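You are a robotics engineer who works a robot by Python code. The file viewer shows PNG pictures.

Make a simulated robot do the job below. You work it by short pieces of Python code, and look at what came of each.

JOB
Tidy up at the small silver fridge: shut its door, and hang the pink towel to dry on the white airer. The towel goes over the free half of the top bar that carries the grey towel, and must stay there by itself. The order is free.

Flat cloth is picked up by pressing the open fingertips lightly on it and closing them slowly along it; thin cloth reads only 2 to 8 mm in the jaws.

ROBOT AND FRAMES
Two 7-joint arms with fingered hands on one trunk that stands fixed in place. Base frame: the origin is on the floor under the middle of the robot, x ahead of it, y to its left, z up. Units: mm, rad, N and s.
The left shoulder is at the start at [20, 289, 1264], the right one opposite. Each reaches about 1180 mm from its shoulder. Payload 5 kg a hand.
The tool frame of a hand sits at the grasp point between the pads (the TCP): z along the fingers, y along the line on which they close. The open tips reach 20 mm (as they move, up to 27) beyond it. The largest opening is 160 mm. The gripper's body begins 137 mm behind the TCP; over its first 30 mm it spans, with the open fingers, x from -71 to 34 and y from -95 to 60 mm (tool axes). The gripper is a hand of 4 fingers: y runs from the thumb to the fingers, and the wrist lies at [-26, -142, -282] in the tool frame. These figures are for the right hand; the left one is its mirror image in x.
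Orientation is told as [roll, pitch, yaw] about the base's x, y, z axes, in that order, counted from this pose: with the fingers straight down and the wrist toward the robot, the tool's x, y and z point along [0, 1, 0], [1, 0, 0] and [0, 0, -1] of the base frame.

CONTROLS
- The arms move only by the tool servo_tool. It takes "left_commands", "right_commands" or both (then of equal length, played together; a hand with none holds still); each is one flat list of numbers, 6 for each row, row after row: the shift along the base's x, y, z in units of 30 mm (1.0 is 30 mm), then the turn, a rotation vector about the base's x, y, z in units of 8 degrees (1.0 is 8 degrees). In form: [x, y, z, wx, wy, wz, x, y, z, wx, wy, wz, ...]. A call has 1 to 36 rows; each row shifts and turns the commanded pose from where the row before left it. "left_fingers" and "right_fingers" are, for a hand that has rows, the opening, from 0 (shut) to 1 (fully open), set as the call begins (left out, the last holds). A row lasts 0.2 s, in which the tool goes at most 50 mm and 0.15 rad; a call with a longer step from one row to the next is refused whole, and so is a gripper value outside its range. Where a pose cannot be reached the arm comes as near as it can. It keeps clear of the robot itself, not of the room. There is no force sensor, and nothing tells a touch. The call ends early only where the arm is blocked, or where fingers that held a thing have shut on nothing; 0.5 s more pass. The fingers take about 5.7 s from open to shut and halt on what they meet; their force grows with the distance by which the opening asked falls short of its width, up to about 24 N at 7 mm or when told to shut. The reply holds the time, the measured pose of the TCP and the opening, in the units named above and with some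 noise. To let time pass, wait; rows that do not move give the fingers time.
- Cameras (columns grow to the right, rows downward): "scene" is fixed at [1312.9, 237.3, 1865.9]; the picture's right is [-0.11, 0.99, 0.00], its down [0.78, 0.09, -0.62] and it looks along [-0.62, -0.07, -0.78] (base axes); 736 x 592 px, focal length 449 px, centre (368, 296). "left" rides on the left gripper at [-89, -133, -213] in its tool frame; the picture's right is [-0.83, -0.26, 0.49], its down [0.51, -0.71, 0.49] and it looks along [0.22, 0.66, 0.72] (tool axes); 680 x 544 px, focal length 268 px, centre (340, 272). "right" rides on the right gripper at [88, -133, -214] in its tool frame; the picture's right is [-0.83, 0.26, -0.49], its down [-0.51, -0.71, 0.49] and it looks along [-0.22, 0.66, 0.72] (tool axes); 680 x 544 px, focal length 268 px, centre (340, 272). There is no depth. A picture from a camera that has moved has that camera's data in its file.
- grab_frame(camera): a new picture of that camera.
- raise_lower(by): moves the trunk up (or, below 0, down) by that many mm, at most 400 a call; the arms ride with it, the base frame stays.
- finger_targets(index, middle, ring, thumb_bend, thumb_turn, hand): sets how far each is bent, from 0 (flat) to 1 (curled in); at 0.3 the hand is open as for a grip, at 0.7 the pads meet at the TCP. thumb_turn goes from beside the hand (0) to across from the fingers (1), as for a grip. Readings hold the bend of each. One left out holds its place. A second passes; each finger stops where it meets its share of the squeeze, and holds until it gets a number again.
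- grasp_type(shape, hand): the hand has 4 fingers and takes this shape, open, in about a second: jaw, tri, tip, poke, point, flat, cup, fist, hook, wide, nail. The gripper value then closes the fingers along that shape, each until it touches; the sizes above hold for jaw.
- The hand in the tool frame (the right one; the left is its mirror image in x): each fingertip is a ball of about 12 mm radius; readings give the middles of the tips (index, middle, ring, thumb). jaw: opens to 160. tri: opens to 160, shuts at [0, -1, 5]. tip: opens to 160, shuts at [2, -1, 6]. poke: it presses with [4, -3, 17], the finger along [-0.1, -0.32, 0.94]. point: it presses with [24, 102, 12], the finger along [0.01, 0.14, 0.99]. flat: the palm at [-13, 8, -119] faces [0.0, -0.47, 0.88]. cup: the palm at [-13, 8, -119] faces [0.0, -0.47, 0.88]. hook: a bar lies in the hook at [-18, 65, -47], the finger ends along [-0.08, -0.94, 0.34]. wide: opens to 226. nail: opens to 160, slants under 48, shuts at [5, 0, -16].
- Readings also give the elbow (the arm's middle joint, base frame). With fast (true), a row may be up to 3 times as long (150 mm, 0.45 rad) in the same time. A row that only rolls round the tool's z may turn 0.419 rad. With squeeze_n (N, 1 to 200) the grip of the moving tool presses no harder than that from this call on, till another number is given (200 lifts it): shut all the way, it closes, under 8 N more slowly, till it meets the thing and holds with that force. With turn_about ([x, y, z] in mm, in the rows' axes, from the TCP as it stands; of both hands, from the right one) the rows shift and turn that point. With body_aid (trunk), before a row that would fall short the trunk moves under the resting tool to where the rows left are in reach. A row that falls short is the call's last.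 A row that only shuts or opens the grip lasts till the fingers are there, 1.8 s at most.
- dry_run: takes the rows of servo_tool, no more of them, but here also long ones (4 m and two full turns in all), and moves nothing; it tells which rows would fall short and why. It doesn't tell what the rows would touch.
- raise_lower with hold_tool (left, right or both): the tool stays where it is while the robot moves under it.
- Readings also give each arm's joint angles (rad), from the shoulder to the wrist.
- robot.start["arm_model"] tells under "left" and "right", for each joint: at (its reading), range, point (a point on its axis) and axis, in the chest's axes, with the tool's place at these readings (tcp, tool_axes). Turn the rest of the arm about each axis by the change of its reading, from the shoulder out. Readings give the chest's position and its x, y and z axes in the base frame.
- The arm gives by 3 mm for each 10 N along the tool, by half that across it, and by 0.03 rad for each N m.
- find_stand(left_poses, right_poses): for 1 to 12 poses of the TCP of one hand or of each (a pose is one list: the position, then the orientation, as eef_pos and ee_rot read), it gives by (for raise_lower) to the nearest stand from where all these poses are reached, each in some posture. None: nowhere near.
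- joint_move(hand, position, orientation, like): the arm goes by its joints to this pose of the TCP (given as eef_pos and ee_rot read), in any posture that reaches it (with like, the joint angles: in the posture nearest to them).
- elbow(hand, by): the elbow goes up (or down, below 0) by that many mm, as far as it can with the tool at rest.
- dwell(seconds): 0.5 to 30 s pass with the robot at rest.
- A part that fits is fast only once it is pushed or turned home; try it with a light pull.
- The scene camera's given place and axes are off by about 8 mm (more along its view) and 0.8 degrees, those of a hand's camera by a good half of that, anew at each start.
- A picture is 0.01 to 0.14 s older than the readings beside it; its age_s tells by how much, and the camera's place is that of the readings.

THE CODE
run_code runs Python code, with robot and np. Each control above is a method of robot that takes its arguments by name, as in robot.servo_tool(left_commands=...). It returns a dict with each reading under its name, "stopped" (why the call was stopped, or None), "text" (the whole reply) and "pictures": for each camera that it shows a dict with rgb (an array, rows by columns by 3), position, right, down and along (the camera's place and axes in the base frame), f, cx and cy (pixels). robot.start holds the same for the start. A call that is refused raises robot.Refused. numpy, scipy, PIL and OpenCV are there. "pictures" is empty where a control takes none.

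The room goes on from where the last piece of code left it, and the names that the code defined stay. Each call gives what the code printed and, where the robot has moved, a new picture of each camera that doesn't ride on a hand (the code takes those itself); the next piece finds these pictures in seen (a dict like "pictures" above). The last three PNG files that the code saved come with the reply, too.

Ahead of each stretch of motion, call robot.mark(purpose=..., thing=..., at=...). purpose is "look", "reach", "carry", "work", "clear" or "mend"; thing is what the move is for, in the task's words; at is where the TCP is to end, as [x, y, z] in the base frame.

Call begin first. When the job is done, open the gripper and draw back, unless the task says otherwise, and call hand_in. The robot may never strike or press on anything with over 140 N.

Request:
begin()

```text
The code runs in /workdir/runs/start0.
time_s: 0.0
left_eef_pos: [407.9, 623.9, 1126.3]
left_ee_rot: [-0.002, 0.001, -0.002]
left_grip_width: 159.5
left_shape: jaw
left_bend: [0.3, 0.3, 0.3, 0.3, 0.97]
left_fingertips: [[-10.9, 90.5, 4.6], [19.3, 91.5, 5.5], [48.0, 93.7, 0.0], [0.1, -93.4, 2.8]]
left_joint angles: [2.679, -0.016, -1.192, 2.197, -1.766, 1.021, 1.101]
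left_elbow: [233.6, 314.2, 1658.0]
right_eef_pos: [758.5, 42.4, 1119.0]
right_ee_rot: [-0.003, 0.004, 0.001]
right_grip_width: 159.7
right_shape: jaw
right_bend: [0.3, 0.3, 0.3, 0.3, 0.97]
right_fingertips: [[11.1, 91.4, 5.4], [-19.0, 92.1, 5.5], [-48.2, 92.9, 0.1], [-0.1, -92.8, 3.2]]
right_joint angles: [2.244, 0.115, 0.958, 1.504, 1.644, 0.963, -1.78]
right_elbow: [383.1, -311.2, 1528.4]
trunk travel left (down, up): [-265.0, 425.0]
chest position: [8.6, 3.9, 1262.6]
chest axes: [[1.0, 0.0, -0.0067], [0.0, 1.0, -0.0028], [0.0067, 0.0028, 1.0]]
at 0 s; pictures: scene
```

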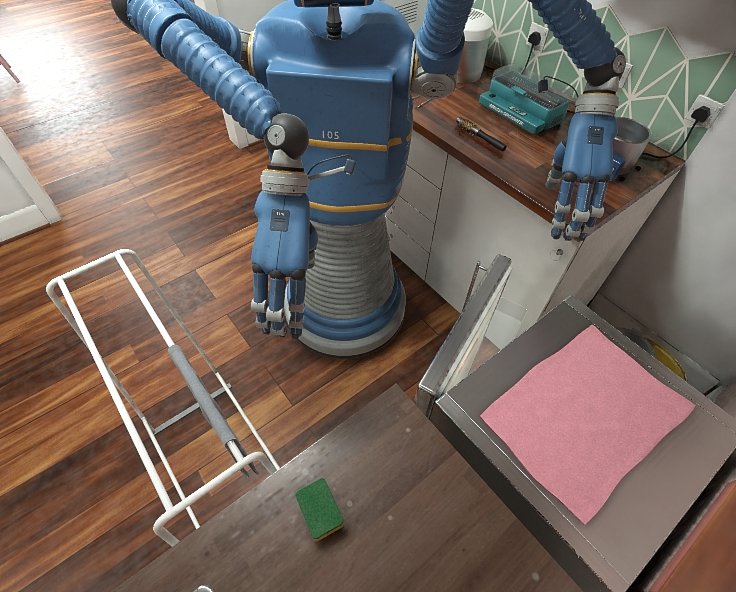

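```python
from PIL import Image
import json
print(robot.start.keys())
print(robot.start["arm_model"])
P={}
for c in ["scene","left","right"]:
    r=robot.grab_frame(camera=c)
    p=r["pictures"][c]; P[c]=p
    print(c,{k:v for k,v in p.items() if k!="rgb"})
    im=Image.fromarray(p["rgb"]); im=im.resize((im.width*2,im.height*2),Image.LANCZOS); im.save(f"{c}0.png")
P0=dict(P)
```

```text
dict_keys(['stopped', 'text', 'time_s', 'left_eef_pos', 'left_ee_rot', 'left_grip_width', 'left_shape', 'left_bend', 'left_fingertips', 'left_joint angles', 'left_elbow', 'right_eef_pos', 'right_ee_rot', 'right_grip_width', 'right_shape', 'right_bend', 'right_fingertips', 'right_joint angles', 'right_elbow', 'trunk travel left (down, up)', 'chest position', 'chest axes', 'pictures', 'arm_model'])
{'left': {'at': [2.67856, -0.01484, -1.19258, 2.19824, -1.7654, 1.02067, 1.10095], 'range': [[-1.15192, 2.96706], [-0.40143, 2.56563], [-2.56563, 2.56563], [0.03491, 2.51327], [-2.86234, 2.86234], [-2.00713, 2.00713], [-3.00197, 3.00197]], 'point': [[11.5, 204.8, 1.6], [11.5, 285.6, 1.8], [70.6, 283.3, 122.2], [220.2, 310.0, 398.1], [241.4, 429.2, 334.8], [245.5, 643.3, 153.4], [279.1, 643.5, 109.9]], 'axis': [[0.0, -1.0, -0.0028], [-0.8977, -0.0012, 0.4406], [-0.4406, 0.0173, -0.8976], [-0.8319, 0.368, 0.4154], [-0.0146, -0.7628, 0.6465], [-0.7052, -0.4505, -0.5475], [-0.6119, -0.0033, 0.7909]], 'slides': [False, False, False, False, False, False, False], 'tcp': [391.5, 618.1, -126.9], 'tool_axes': [[0.0, 1.0, 0.0042], [0.9999, 0.0, 0.0127], [0.0127, 0.0042, -0.9999]]}, 'right': {'at': [2.24467, 0.11519, 0.95853, 1.505, 1.64445, 0.96342, -1.78093], 'range': [[-1.15192, 2.96706], [-0.40143, 2.56563], [-2.56563, 2.56563], [0.03491, 2.51327], [-2.86234, 2.86234], [-2.00713, 2.00713], [-3.00197, 3.00197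]], 'point': [[11.5, -211.7, 0.4], [11.5, -292.6, 0.2], [115.1, -308.2, 84.0], [371.8, -316.5, 266.3], [461.5, -216.2, 243.4], [597.6, 9.7, 147.0], [631.2, 9.9, 103.5]], 'axis': [[0.0, -1.0, -0.0028], [0.6293, 0.0022, -0.7772], [0.772, -0.1167, 0.6248], [-0.4636, 0.5691, 0.6791], [0.4847, 0.8045, -0.3433], [-0.7738, 0.2114, -0.5971], [0.6115, 0.0035, -0.7912]], 'slides': [False, False, False, False, False, False, False], 'tcp': [743.5, 37.3, -133.0], 'tool_axes': [[0.0002, 1.0, 0.0045], [0.9999, -0.0002, 0.0122], [0.0122, 0.0045, -0.9999]]}}
scene {'position': array([1312.9,  237.3, 1865.9]), 'right': array([-0.1124,  0.9937,  0.    ]), 'down': array([ 0.7782,  0.088 , -0.6219]), 'along': array([-0.6179, -0.0699, -0.7831]), 'f': 448.9, 'cx': 368.0, 'cy': 296.0, 'age_s': 0.091}
left {'position': array([ 273. ,  534.9, 1338.7]), 'right': array([-0.2603, -0.8349, -0.485 ]), 'down': array([-0.7085,  0.5064, -0.4915]), 'along': array([ 0.6559,  0.2157, -0.7233]), 'f': 268.1, 'cx': 340.0, 'cy': 272.0, 'age_s': 0.036}
right {'position': array([ 625.5,  133.8, 1332.7]), 'right': array([ 0.2582, -0.8339,  0.4878]), 'down': array([-0.7096, -0.5063, -0.49  ]), 'along': array([ 0.6555, -0.2196, -0.7225]), 'f': 268.1, 'cx': 340.0, 'cy': 272.0, 'age_s': 0.037}
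at 0 s; pictures: scene0.png, left0.png, right0.png
```

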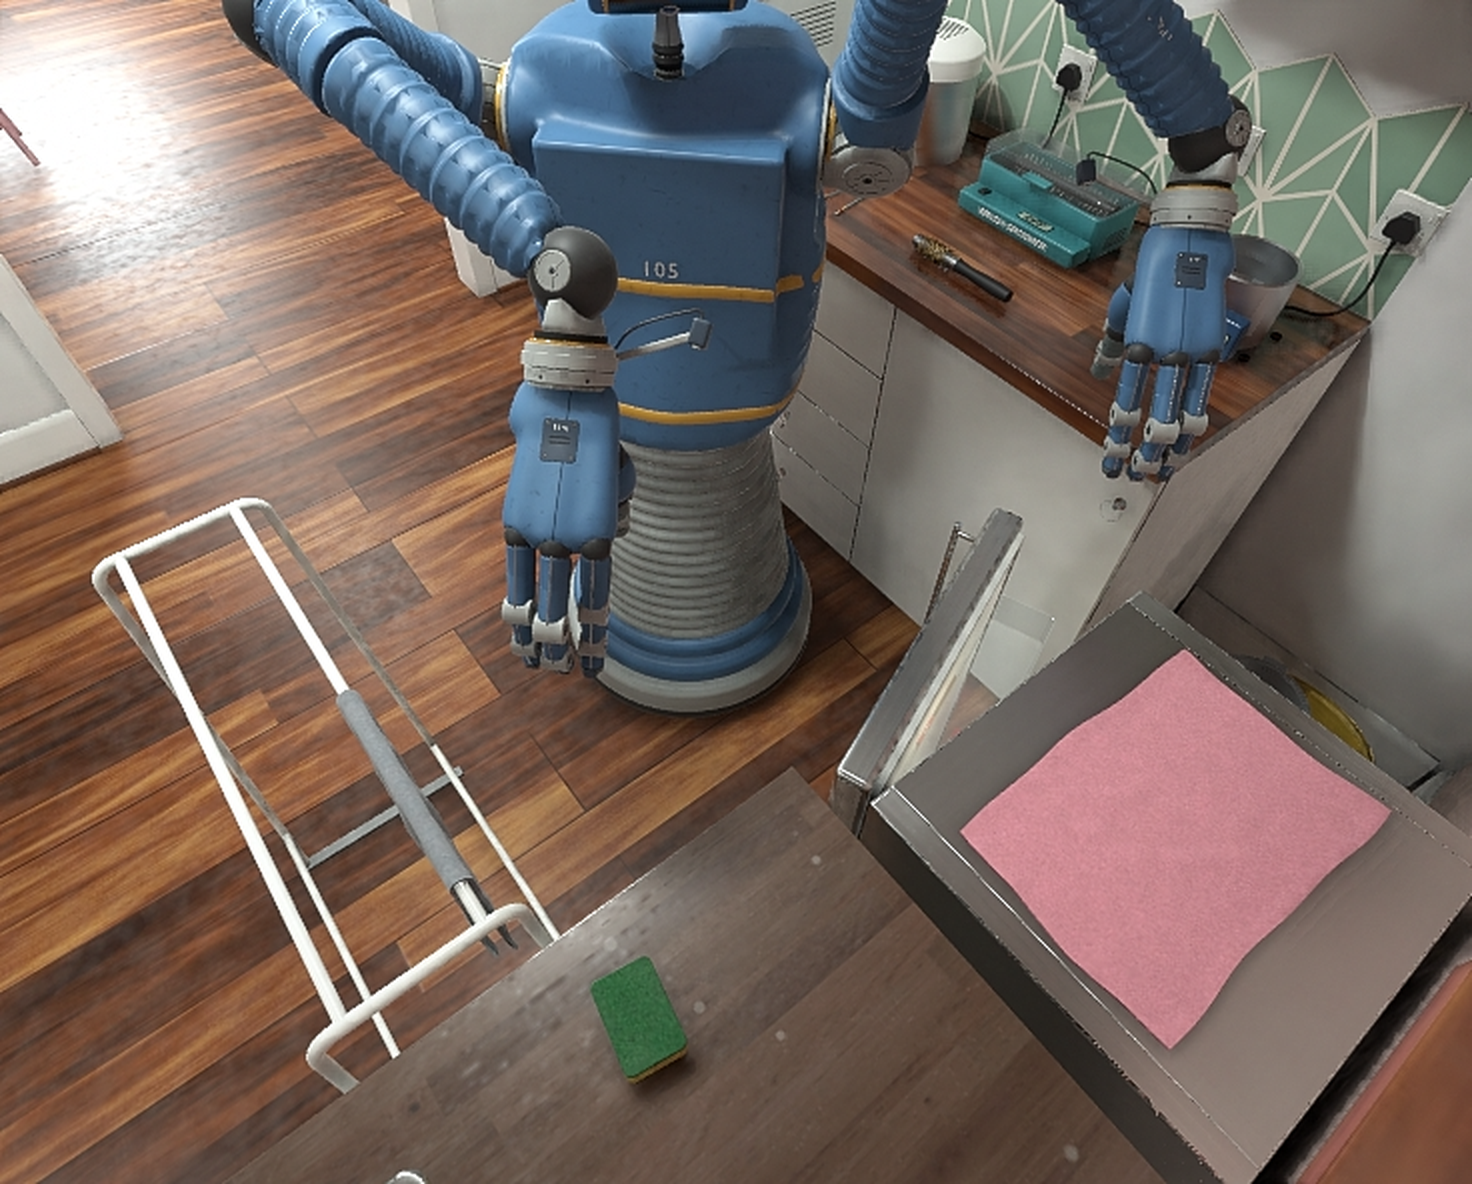

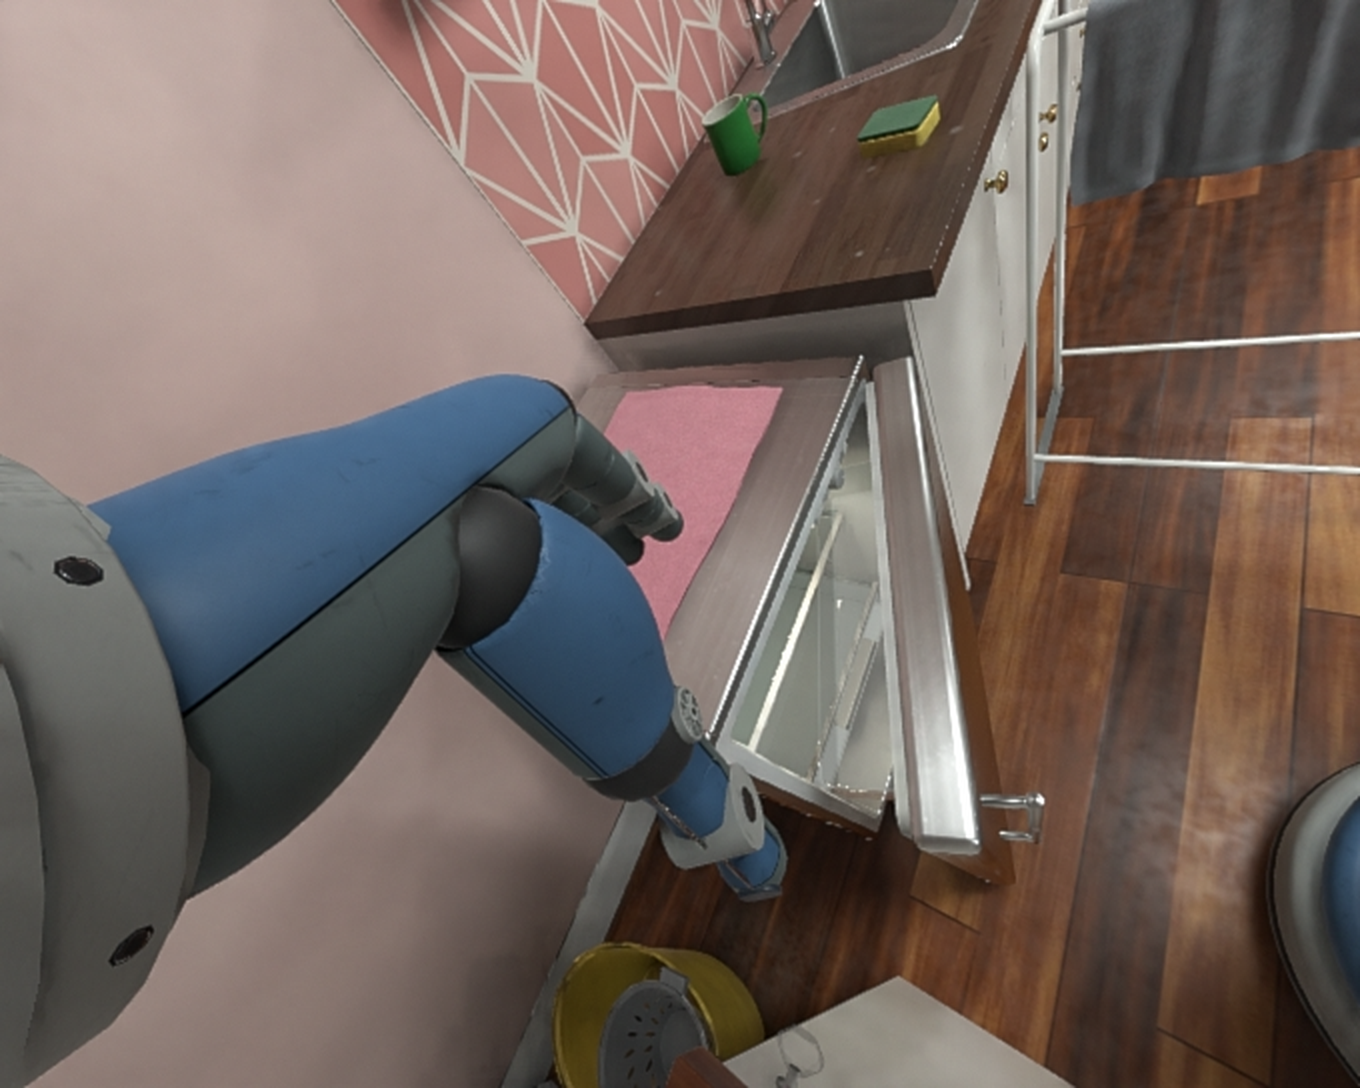

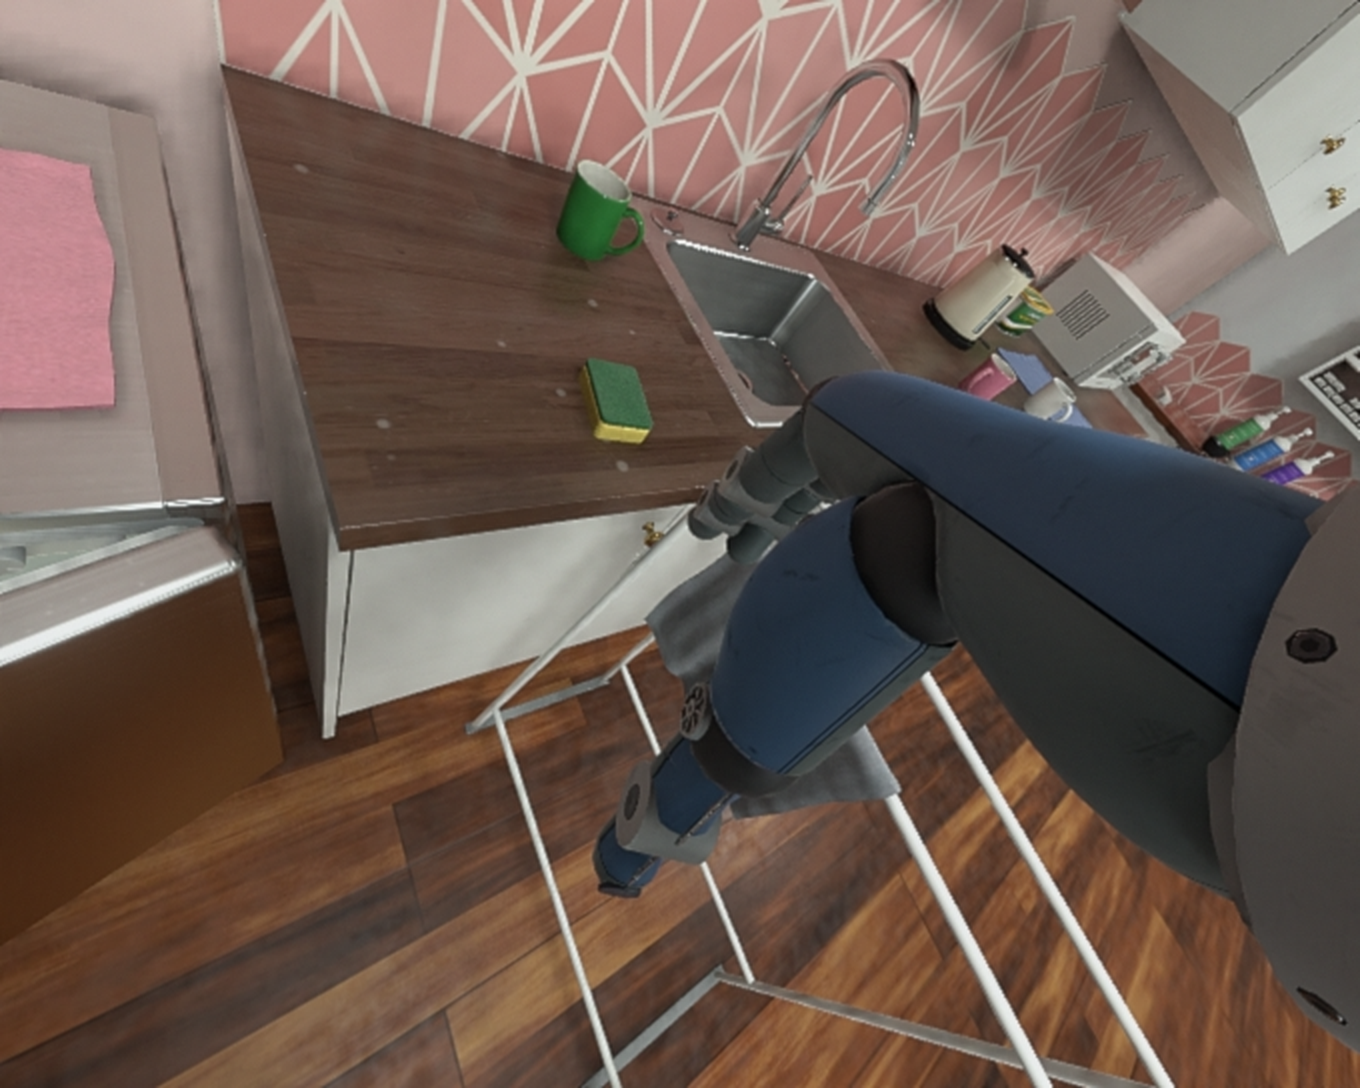

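```python
from PIL import ImageDraw
from scipy.spatial.transform import Rotation as Rot
np.set_printoptions(precision=3,suppress=True,linewidth=160)
def ray(p,u,v):
    d=np.array(p["along"])+(u-p["cx"])/p["f"]*np.array(p["right"])+(v-p["cy"])/p["f"]*np.array(p["down"])
    return np.array(p["position"],float),d/np.linalg.norm(d)
def onz(p,u,v,z):
    o,d=ray(p,u,v); return o+d*(z-o[2])/d[2]
def proj(p,X):
    d=np.array(X,float)-np.array(p["position"]); a=d@np.array(p["along"])
    return np.array([p["cx"]+p["f"]*(d@np.array(p["right"]))/a,p["cy"]+p["f"]*(d@np.array(p["down"]))/a])
def tri(*obs):
    A=np.zeros((3,3));b=np.zeros(3);R=[]
    for p,u,v in obs:
        o,d=ray(p,u,v);M=np.eye(3)-np.outer(d,d);A+=M;b+=M@o;R.append((o,M))
    X=np.linalg.solve(A,b)
    return X,[round(float(np.linalg.norm(M@(X-o))),1) for o,M in R]
def crop(p,x0,y0,x1,y1,name,s=None,step=20,pts=None,gamma=1.0):
    s=s or max(1,int(1300/max(x1-x0,y1-y0)))
    a=p["rgb"]
    if gamma!=1: a=(255*(a/255.)**gamma).astype(np.uint8)
    im=Image.fromarray(a).crop((x0,y0,x1,y1)).resize(((x1-x0)*s,(y1-y0)*s),Image.BICUBIC)
    d=ImageDraw.Draw(im)
    for x in range((x0//step+1)*step,x1,step):
        d.line([((x-x0)*s,0),((x-x0)*s,8)],fill=(255,255,0)); d.text(((x-x0)*s+2,8),str(x),fill=(255,255,0))
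        for y in range((y0//step+1)*step,y1,step):
            d.ellipse([(x-x0)*s-1,(y-y0)*s-1,(x-x0)*s+1,(y-y0)*s+1],fill=(0,255,255))
    for y in range((y0//step+1)*step,y1,step):
        d.line([(0,(y-y0)*s),(8,(y-y0)*s)],fill=(255,255,0)); d.text((10,(y-y0)*s-4),str(y),fill=(255,255,0))
    for X in (pts if pts is not None else []):
        u,v=proj(p,X); u=(u-x0)*s; v=(v-y0)*s
        d.ellipse([u-4,v-4,u+4,v+4],outline=(255,0,0),width=2)
    im.save(name)
crop(P0["scene"],400,240,736,592,"a.png",s=4)
crop(P0["left"],280,130,560,460,"b.png",s=4)
crop(P0["right"],0,20,260,400,"c.png",s=4)
```

```text
at 0 s; pictures: a.png, b.png, c.png
```

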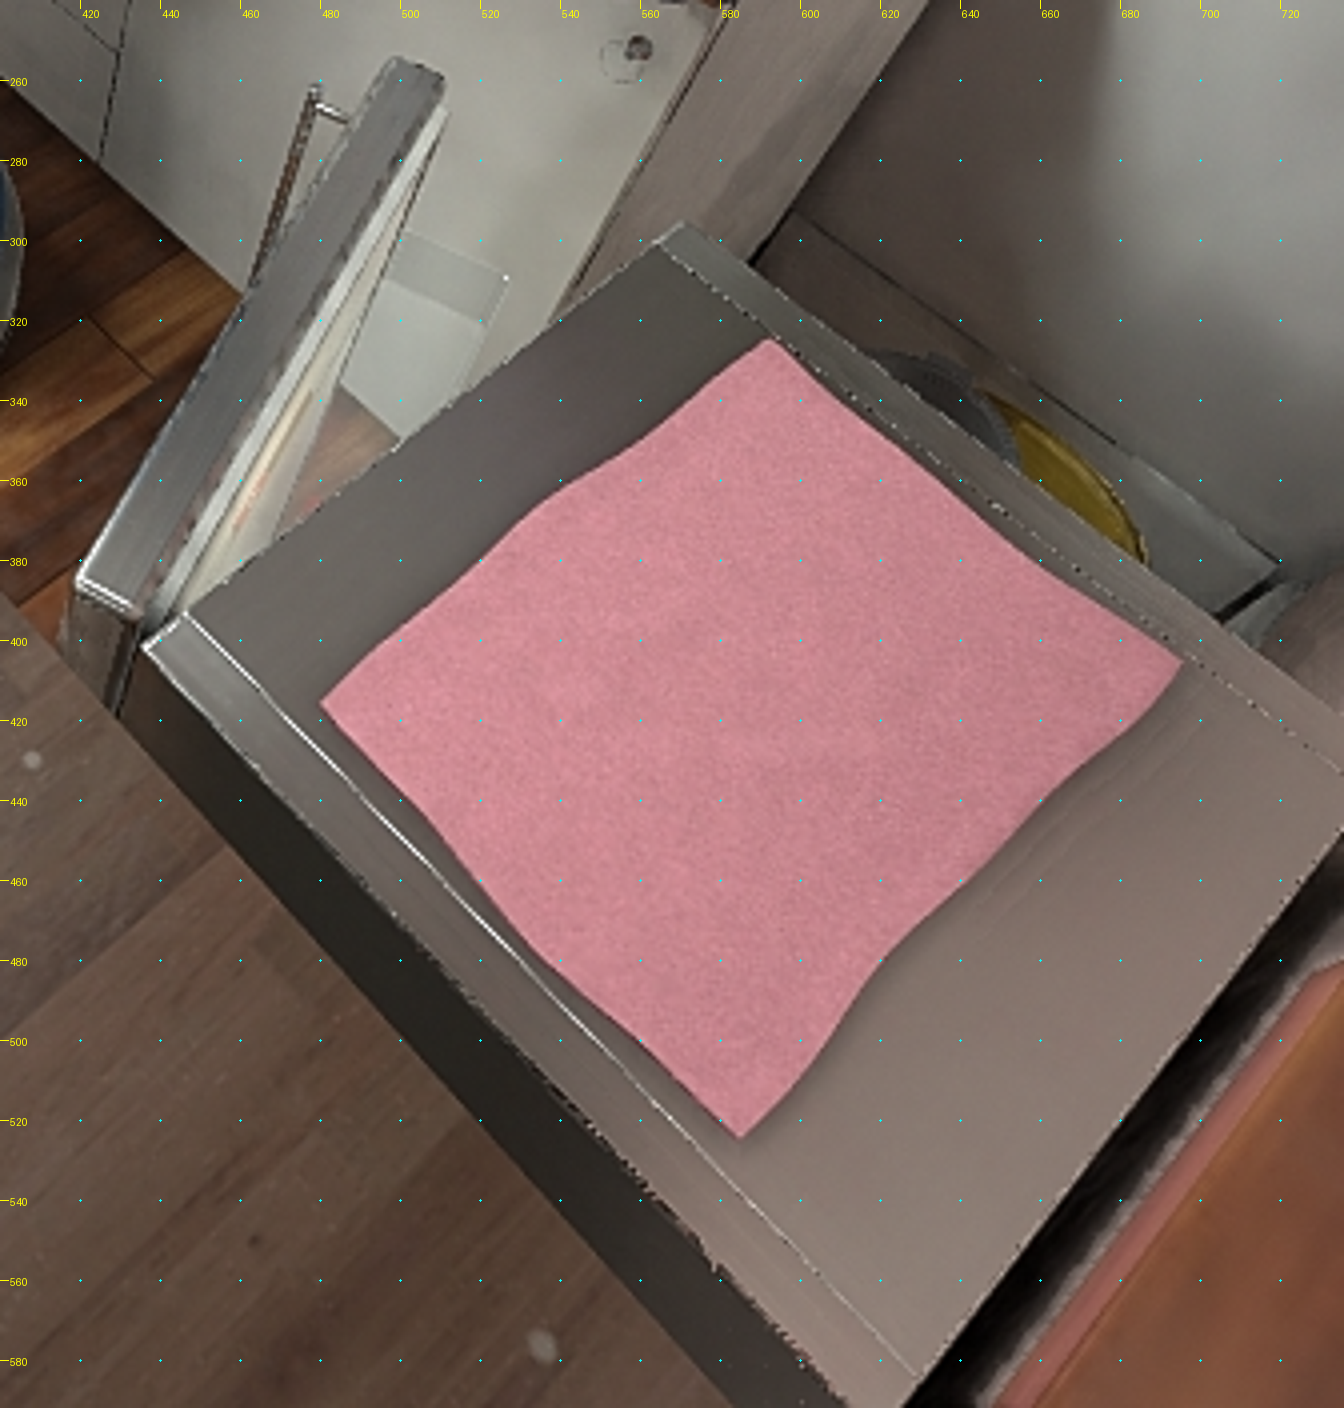

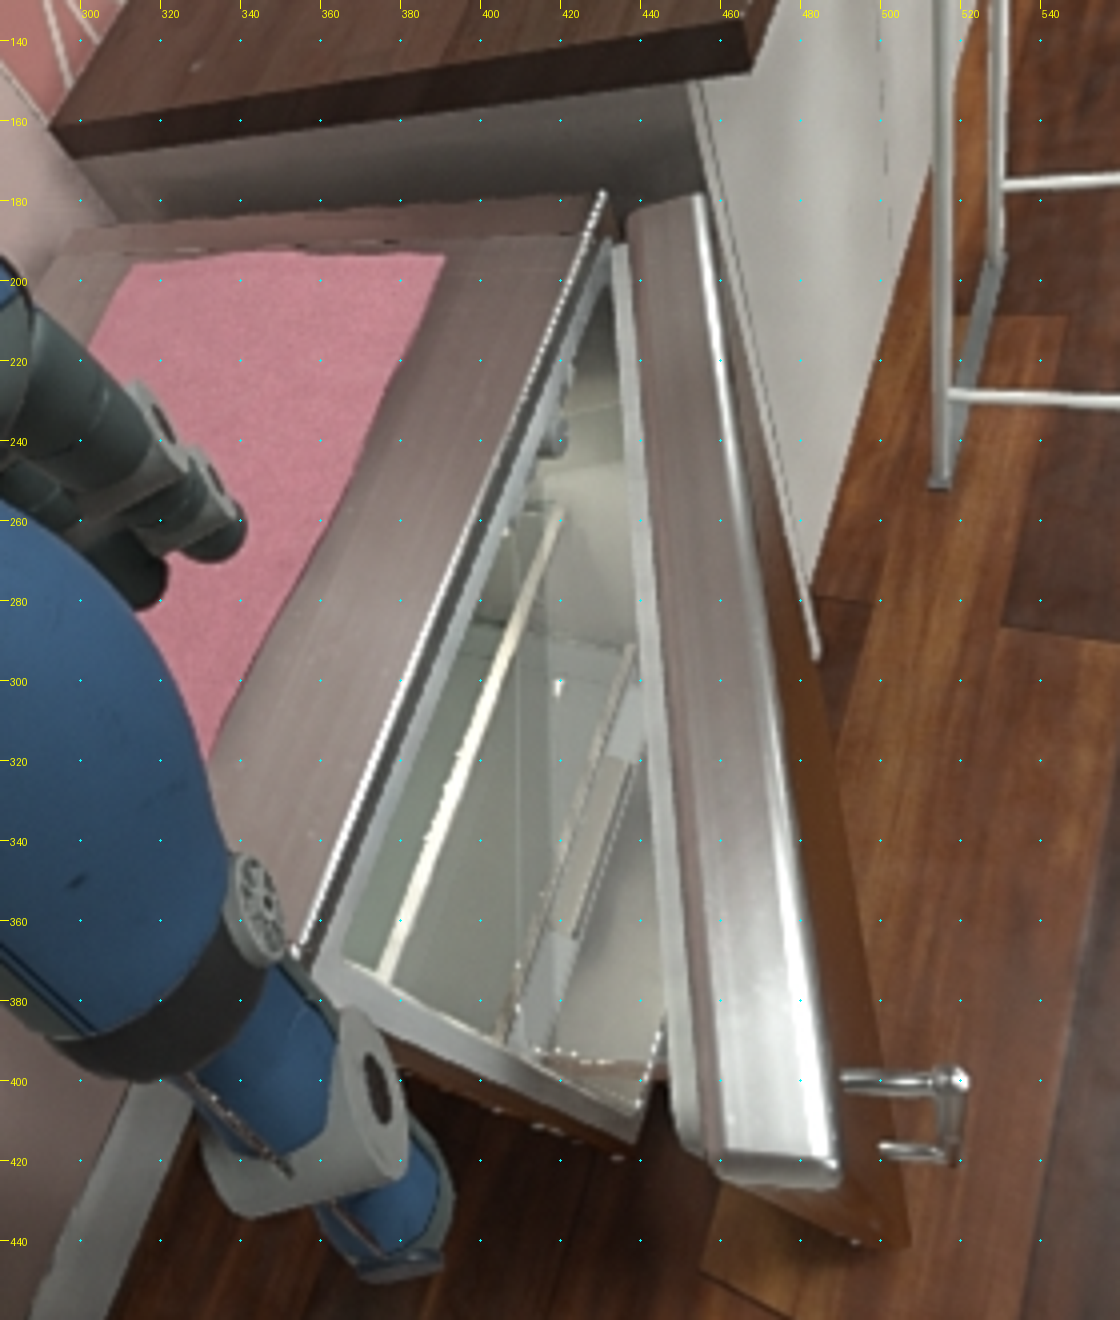

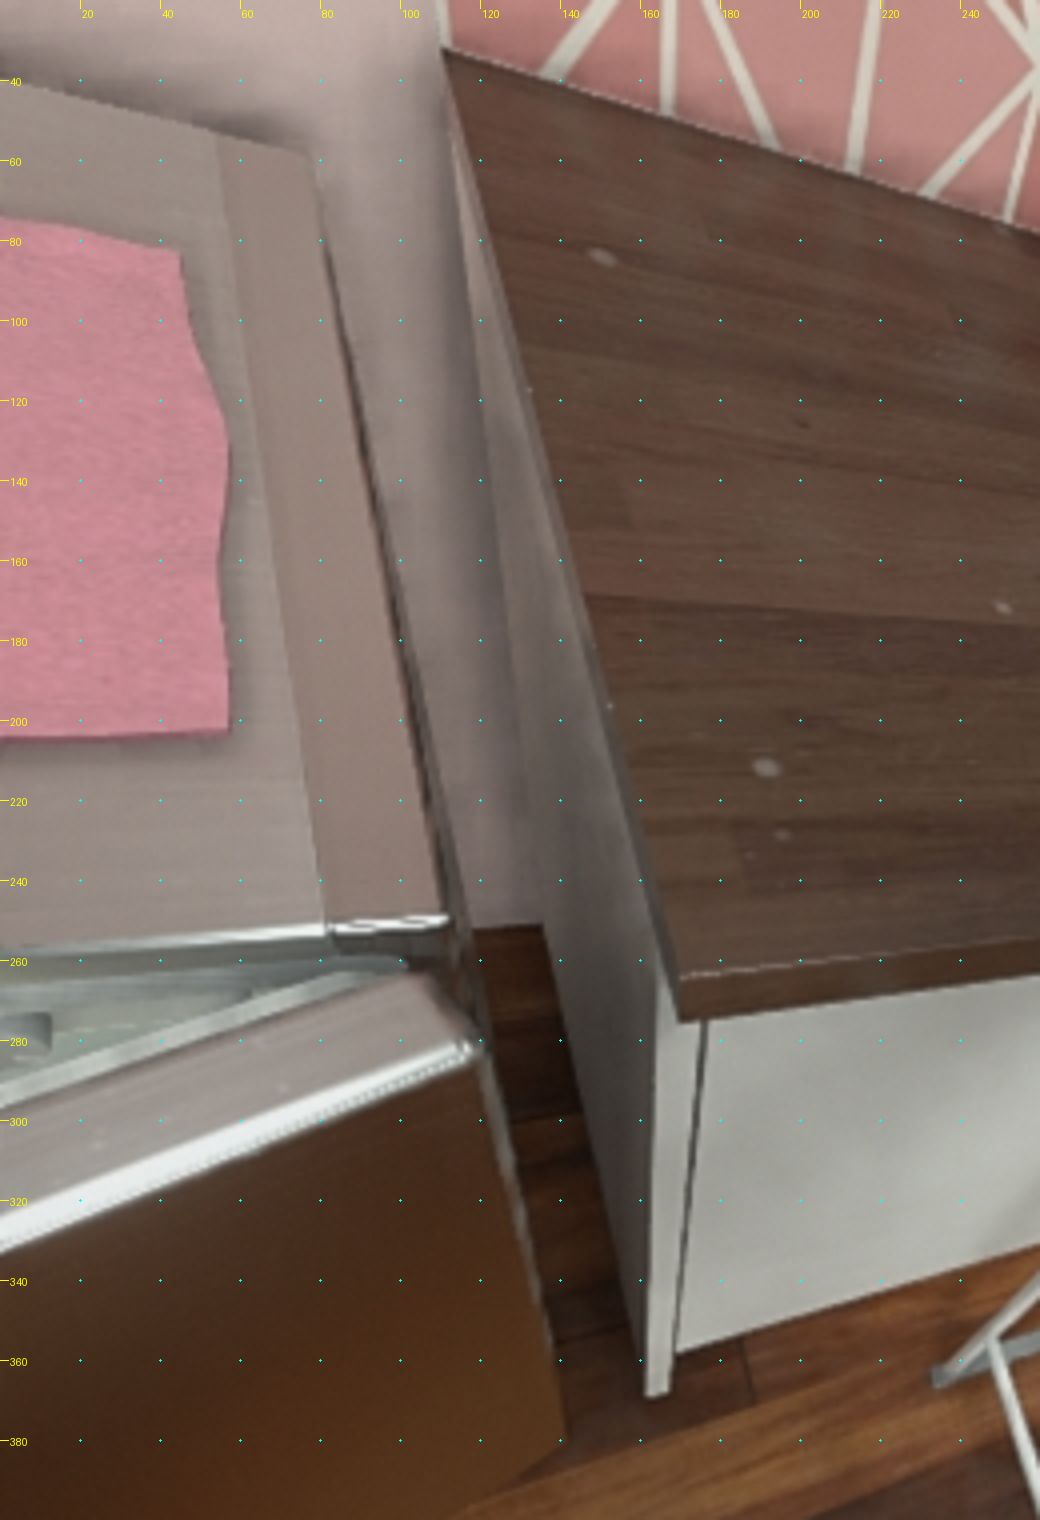

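```python
S,L,R=P0["scene"],P0["left"],P0["right"]
M={
"towelA":[(S,480,415.8),(L,391.2,193.7),(R,57.3,202.7)],
"towelB":[(S,585,524.3),(L,313,196.2),(R,45,83)],
"fridgeFR":[(S,435.5,401.7),(L,430.7,177.5),(R,112,249)],
"fridgeFL":[(S,570.7,295.2),(L,353,368)],
"counterC":[(S,396,383.5),(L,466,135.5),(R,170,263.5)],
"counterB":[(L,292.5,162),(R,110.5,31.5)],
"spot":[(S,408,430),(R,191.3,211.7),(L,429,127)],
"spot2":[(S,535.3,576.3),(R,150.5,84.2)],
"handleTop":[(S,478.7,262),(L,518,399.5)],
"doorFO":[(S,498,254),(L,489.5,424)],
"doorFI":[(S,511,258.5),(L,458,421)],
"doorHO":[(S,419,385),(L,455,178.5),(R,119,282)],
"cabfoot":[(L,484,294.5),(R,164,369)],
"airfoot":[(L,514.7,252),(R,234,366)],
}
for k,o in M.items(): print(k,*tri(*o))
crop(S,30,230,310,570,"a.png",s=4)
crop(L,480,0,680,270,"b.png",s=5)
crop(R,220,230,620,544,"c.png",s=4)
```

```text
towelA [854.567 460.931 864.958] [11.8, 10.4, 9.0]
towelB [1061.469  664.995  864.338] [12.1, 10.0, 8.2]
fridgeFR [830.121 358.513 860.073] [14.0, 11.8, 9.4]
fridgeFL [467.439 713.9   878.806] [1.2, 1.2]
counterC [824.023 260.072 917.661] [14.6, 12.4, 11.4]
counterB [1253.417  690.128  914.958] [6.2, 6.2]
spot [930.777 294.526 919.086] [14.0, 8.7, 11.5]
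spot2 [1169.652  530.405  926.378] [8.5, 8.5]
handleTop [327.646 484.931 832.839] [11.7, 11.7]
doorFO [311.494 538.583 860.241] [10.6, 10.6]
doorFI [328.747 575.636 864.01 ] [10.3, 10.3]
doorHO [788.877 317.682 853.212] [14.9, 12.9, 10.9]
cabfoot [872.568 289.017   0.607] [4.1, 4.1]
airfoot [995.446  48.787   1.238] [3.9, 3.9]
at 0 s; pictures: a.png, b.png, c.png
```

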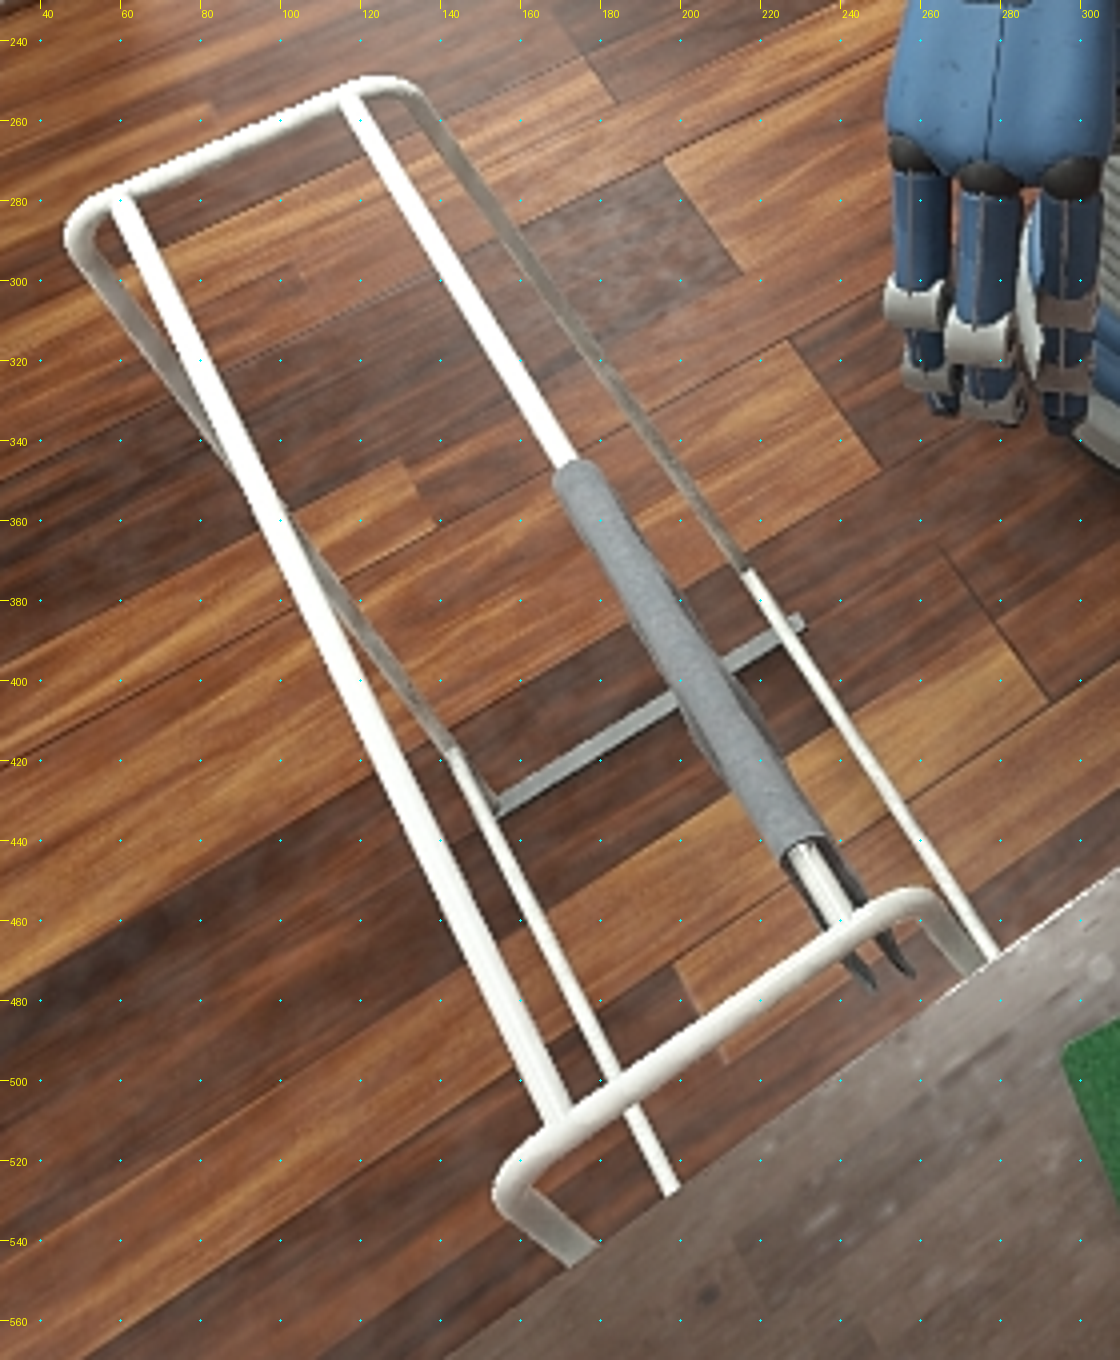

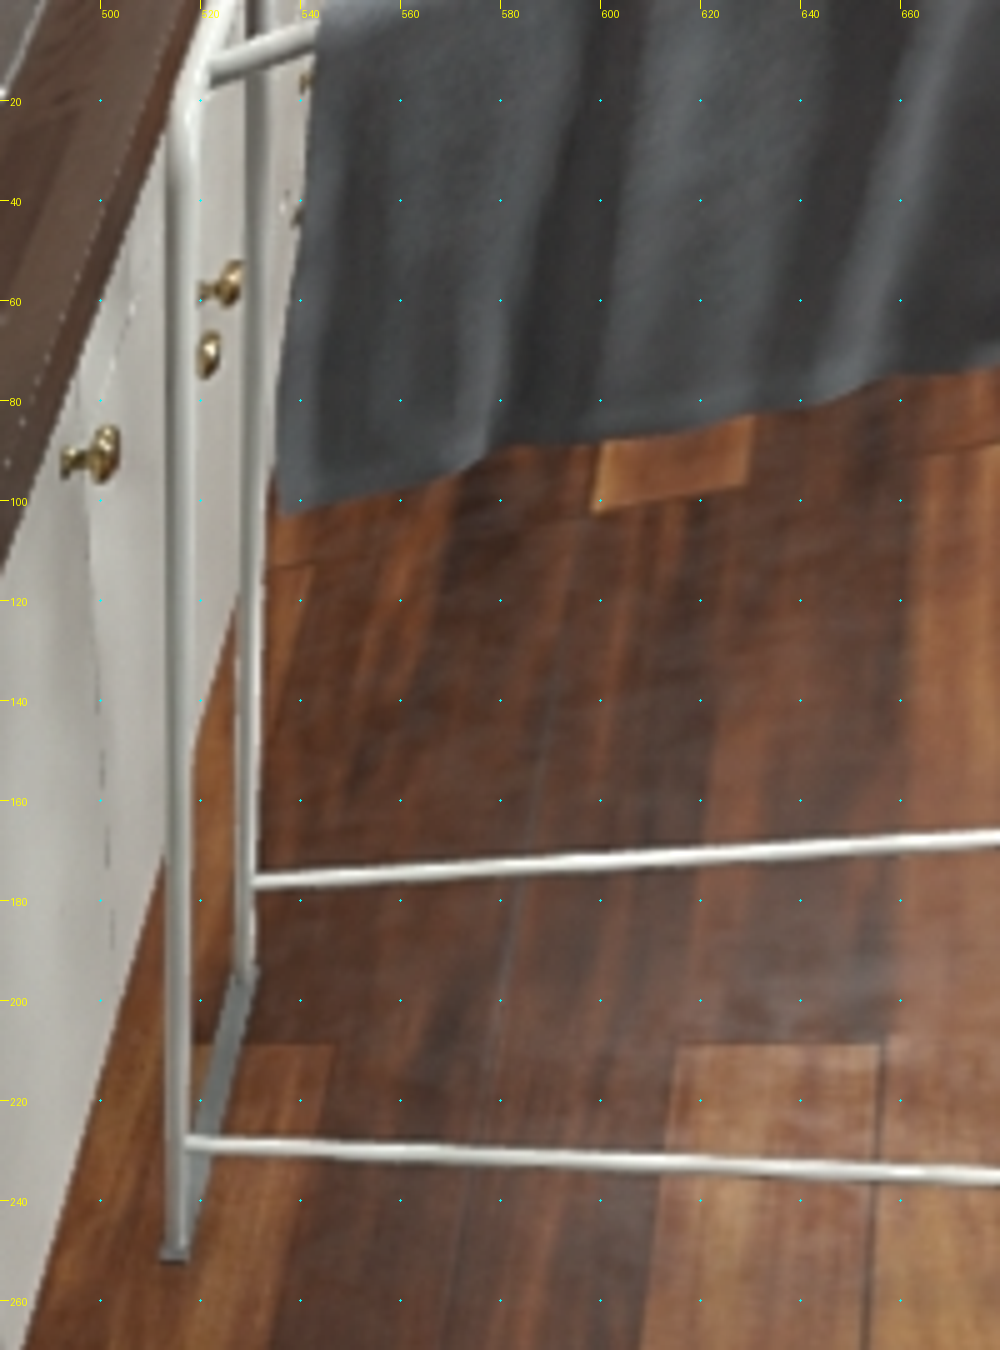

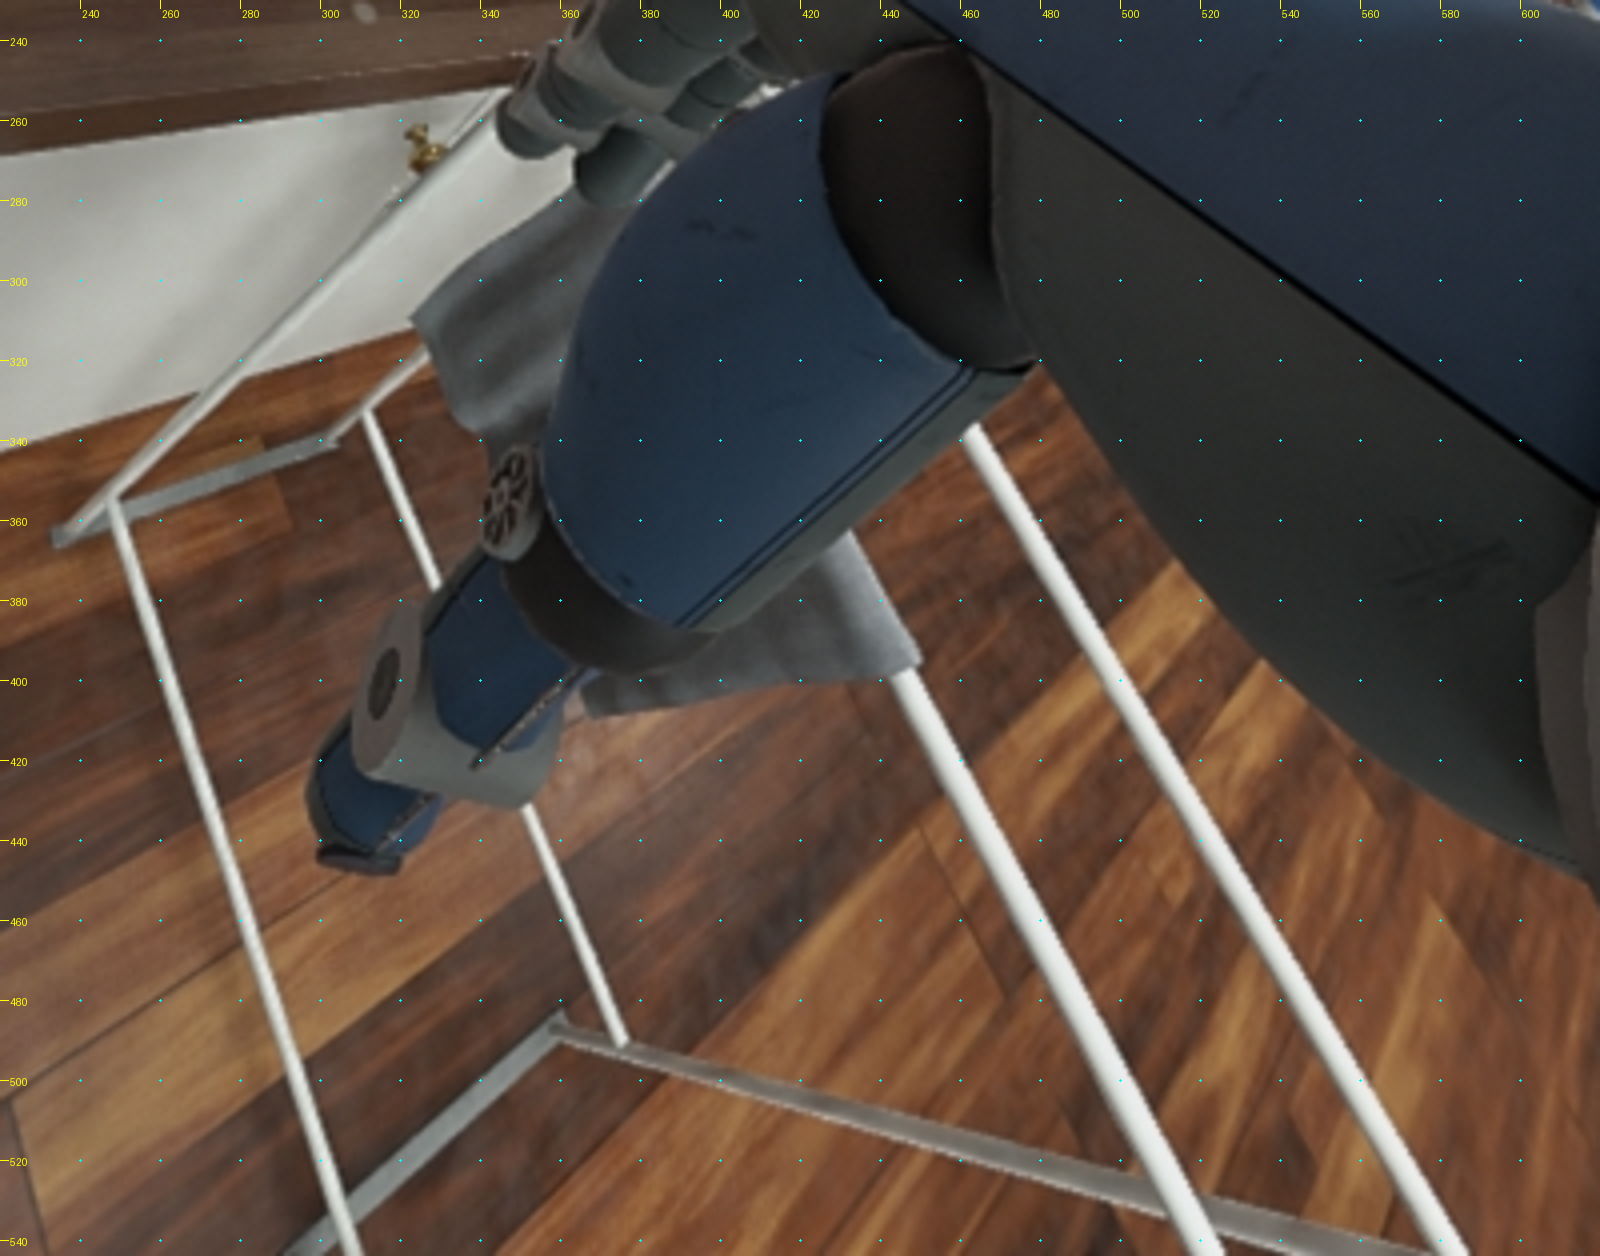

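```python
crop(L,200,0,520,180,"a.png",s=5)
crop(R,100,0,420,280,"b.png",s=5)
crop(S,230,370,560,592,"c.png",s=5)
```

```text
at 0 s; pictures: a.png, b.png, c.png
```

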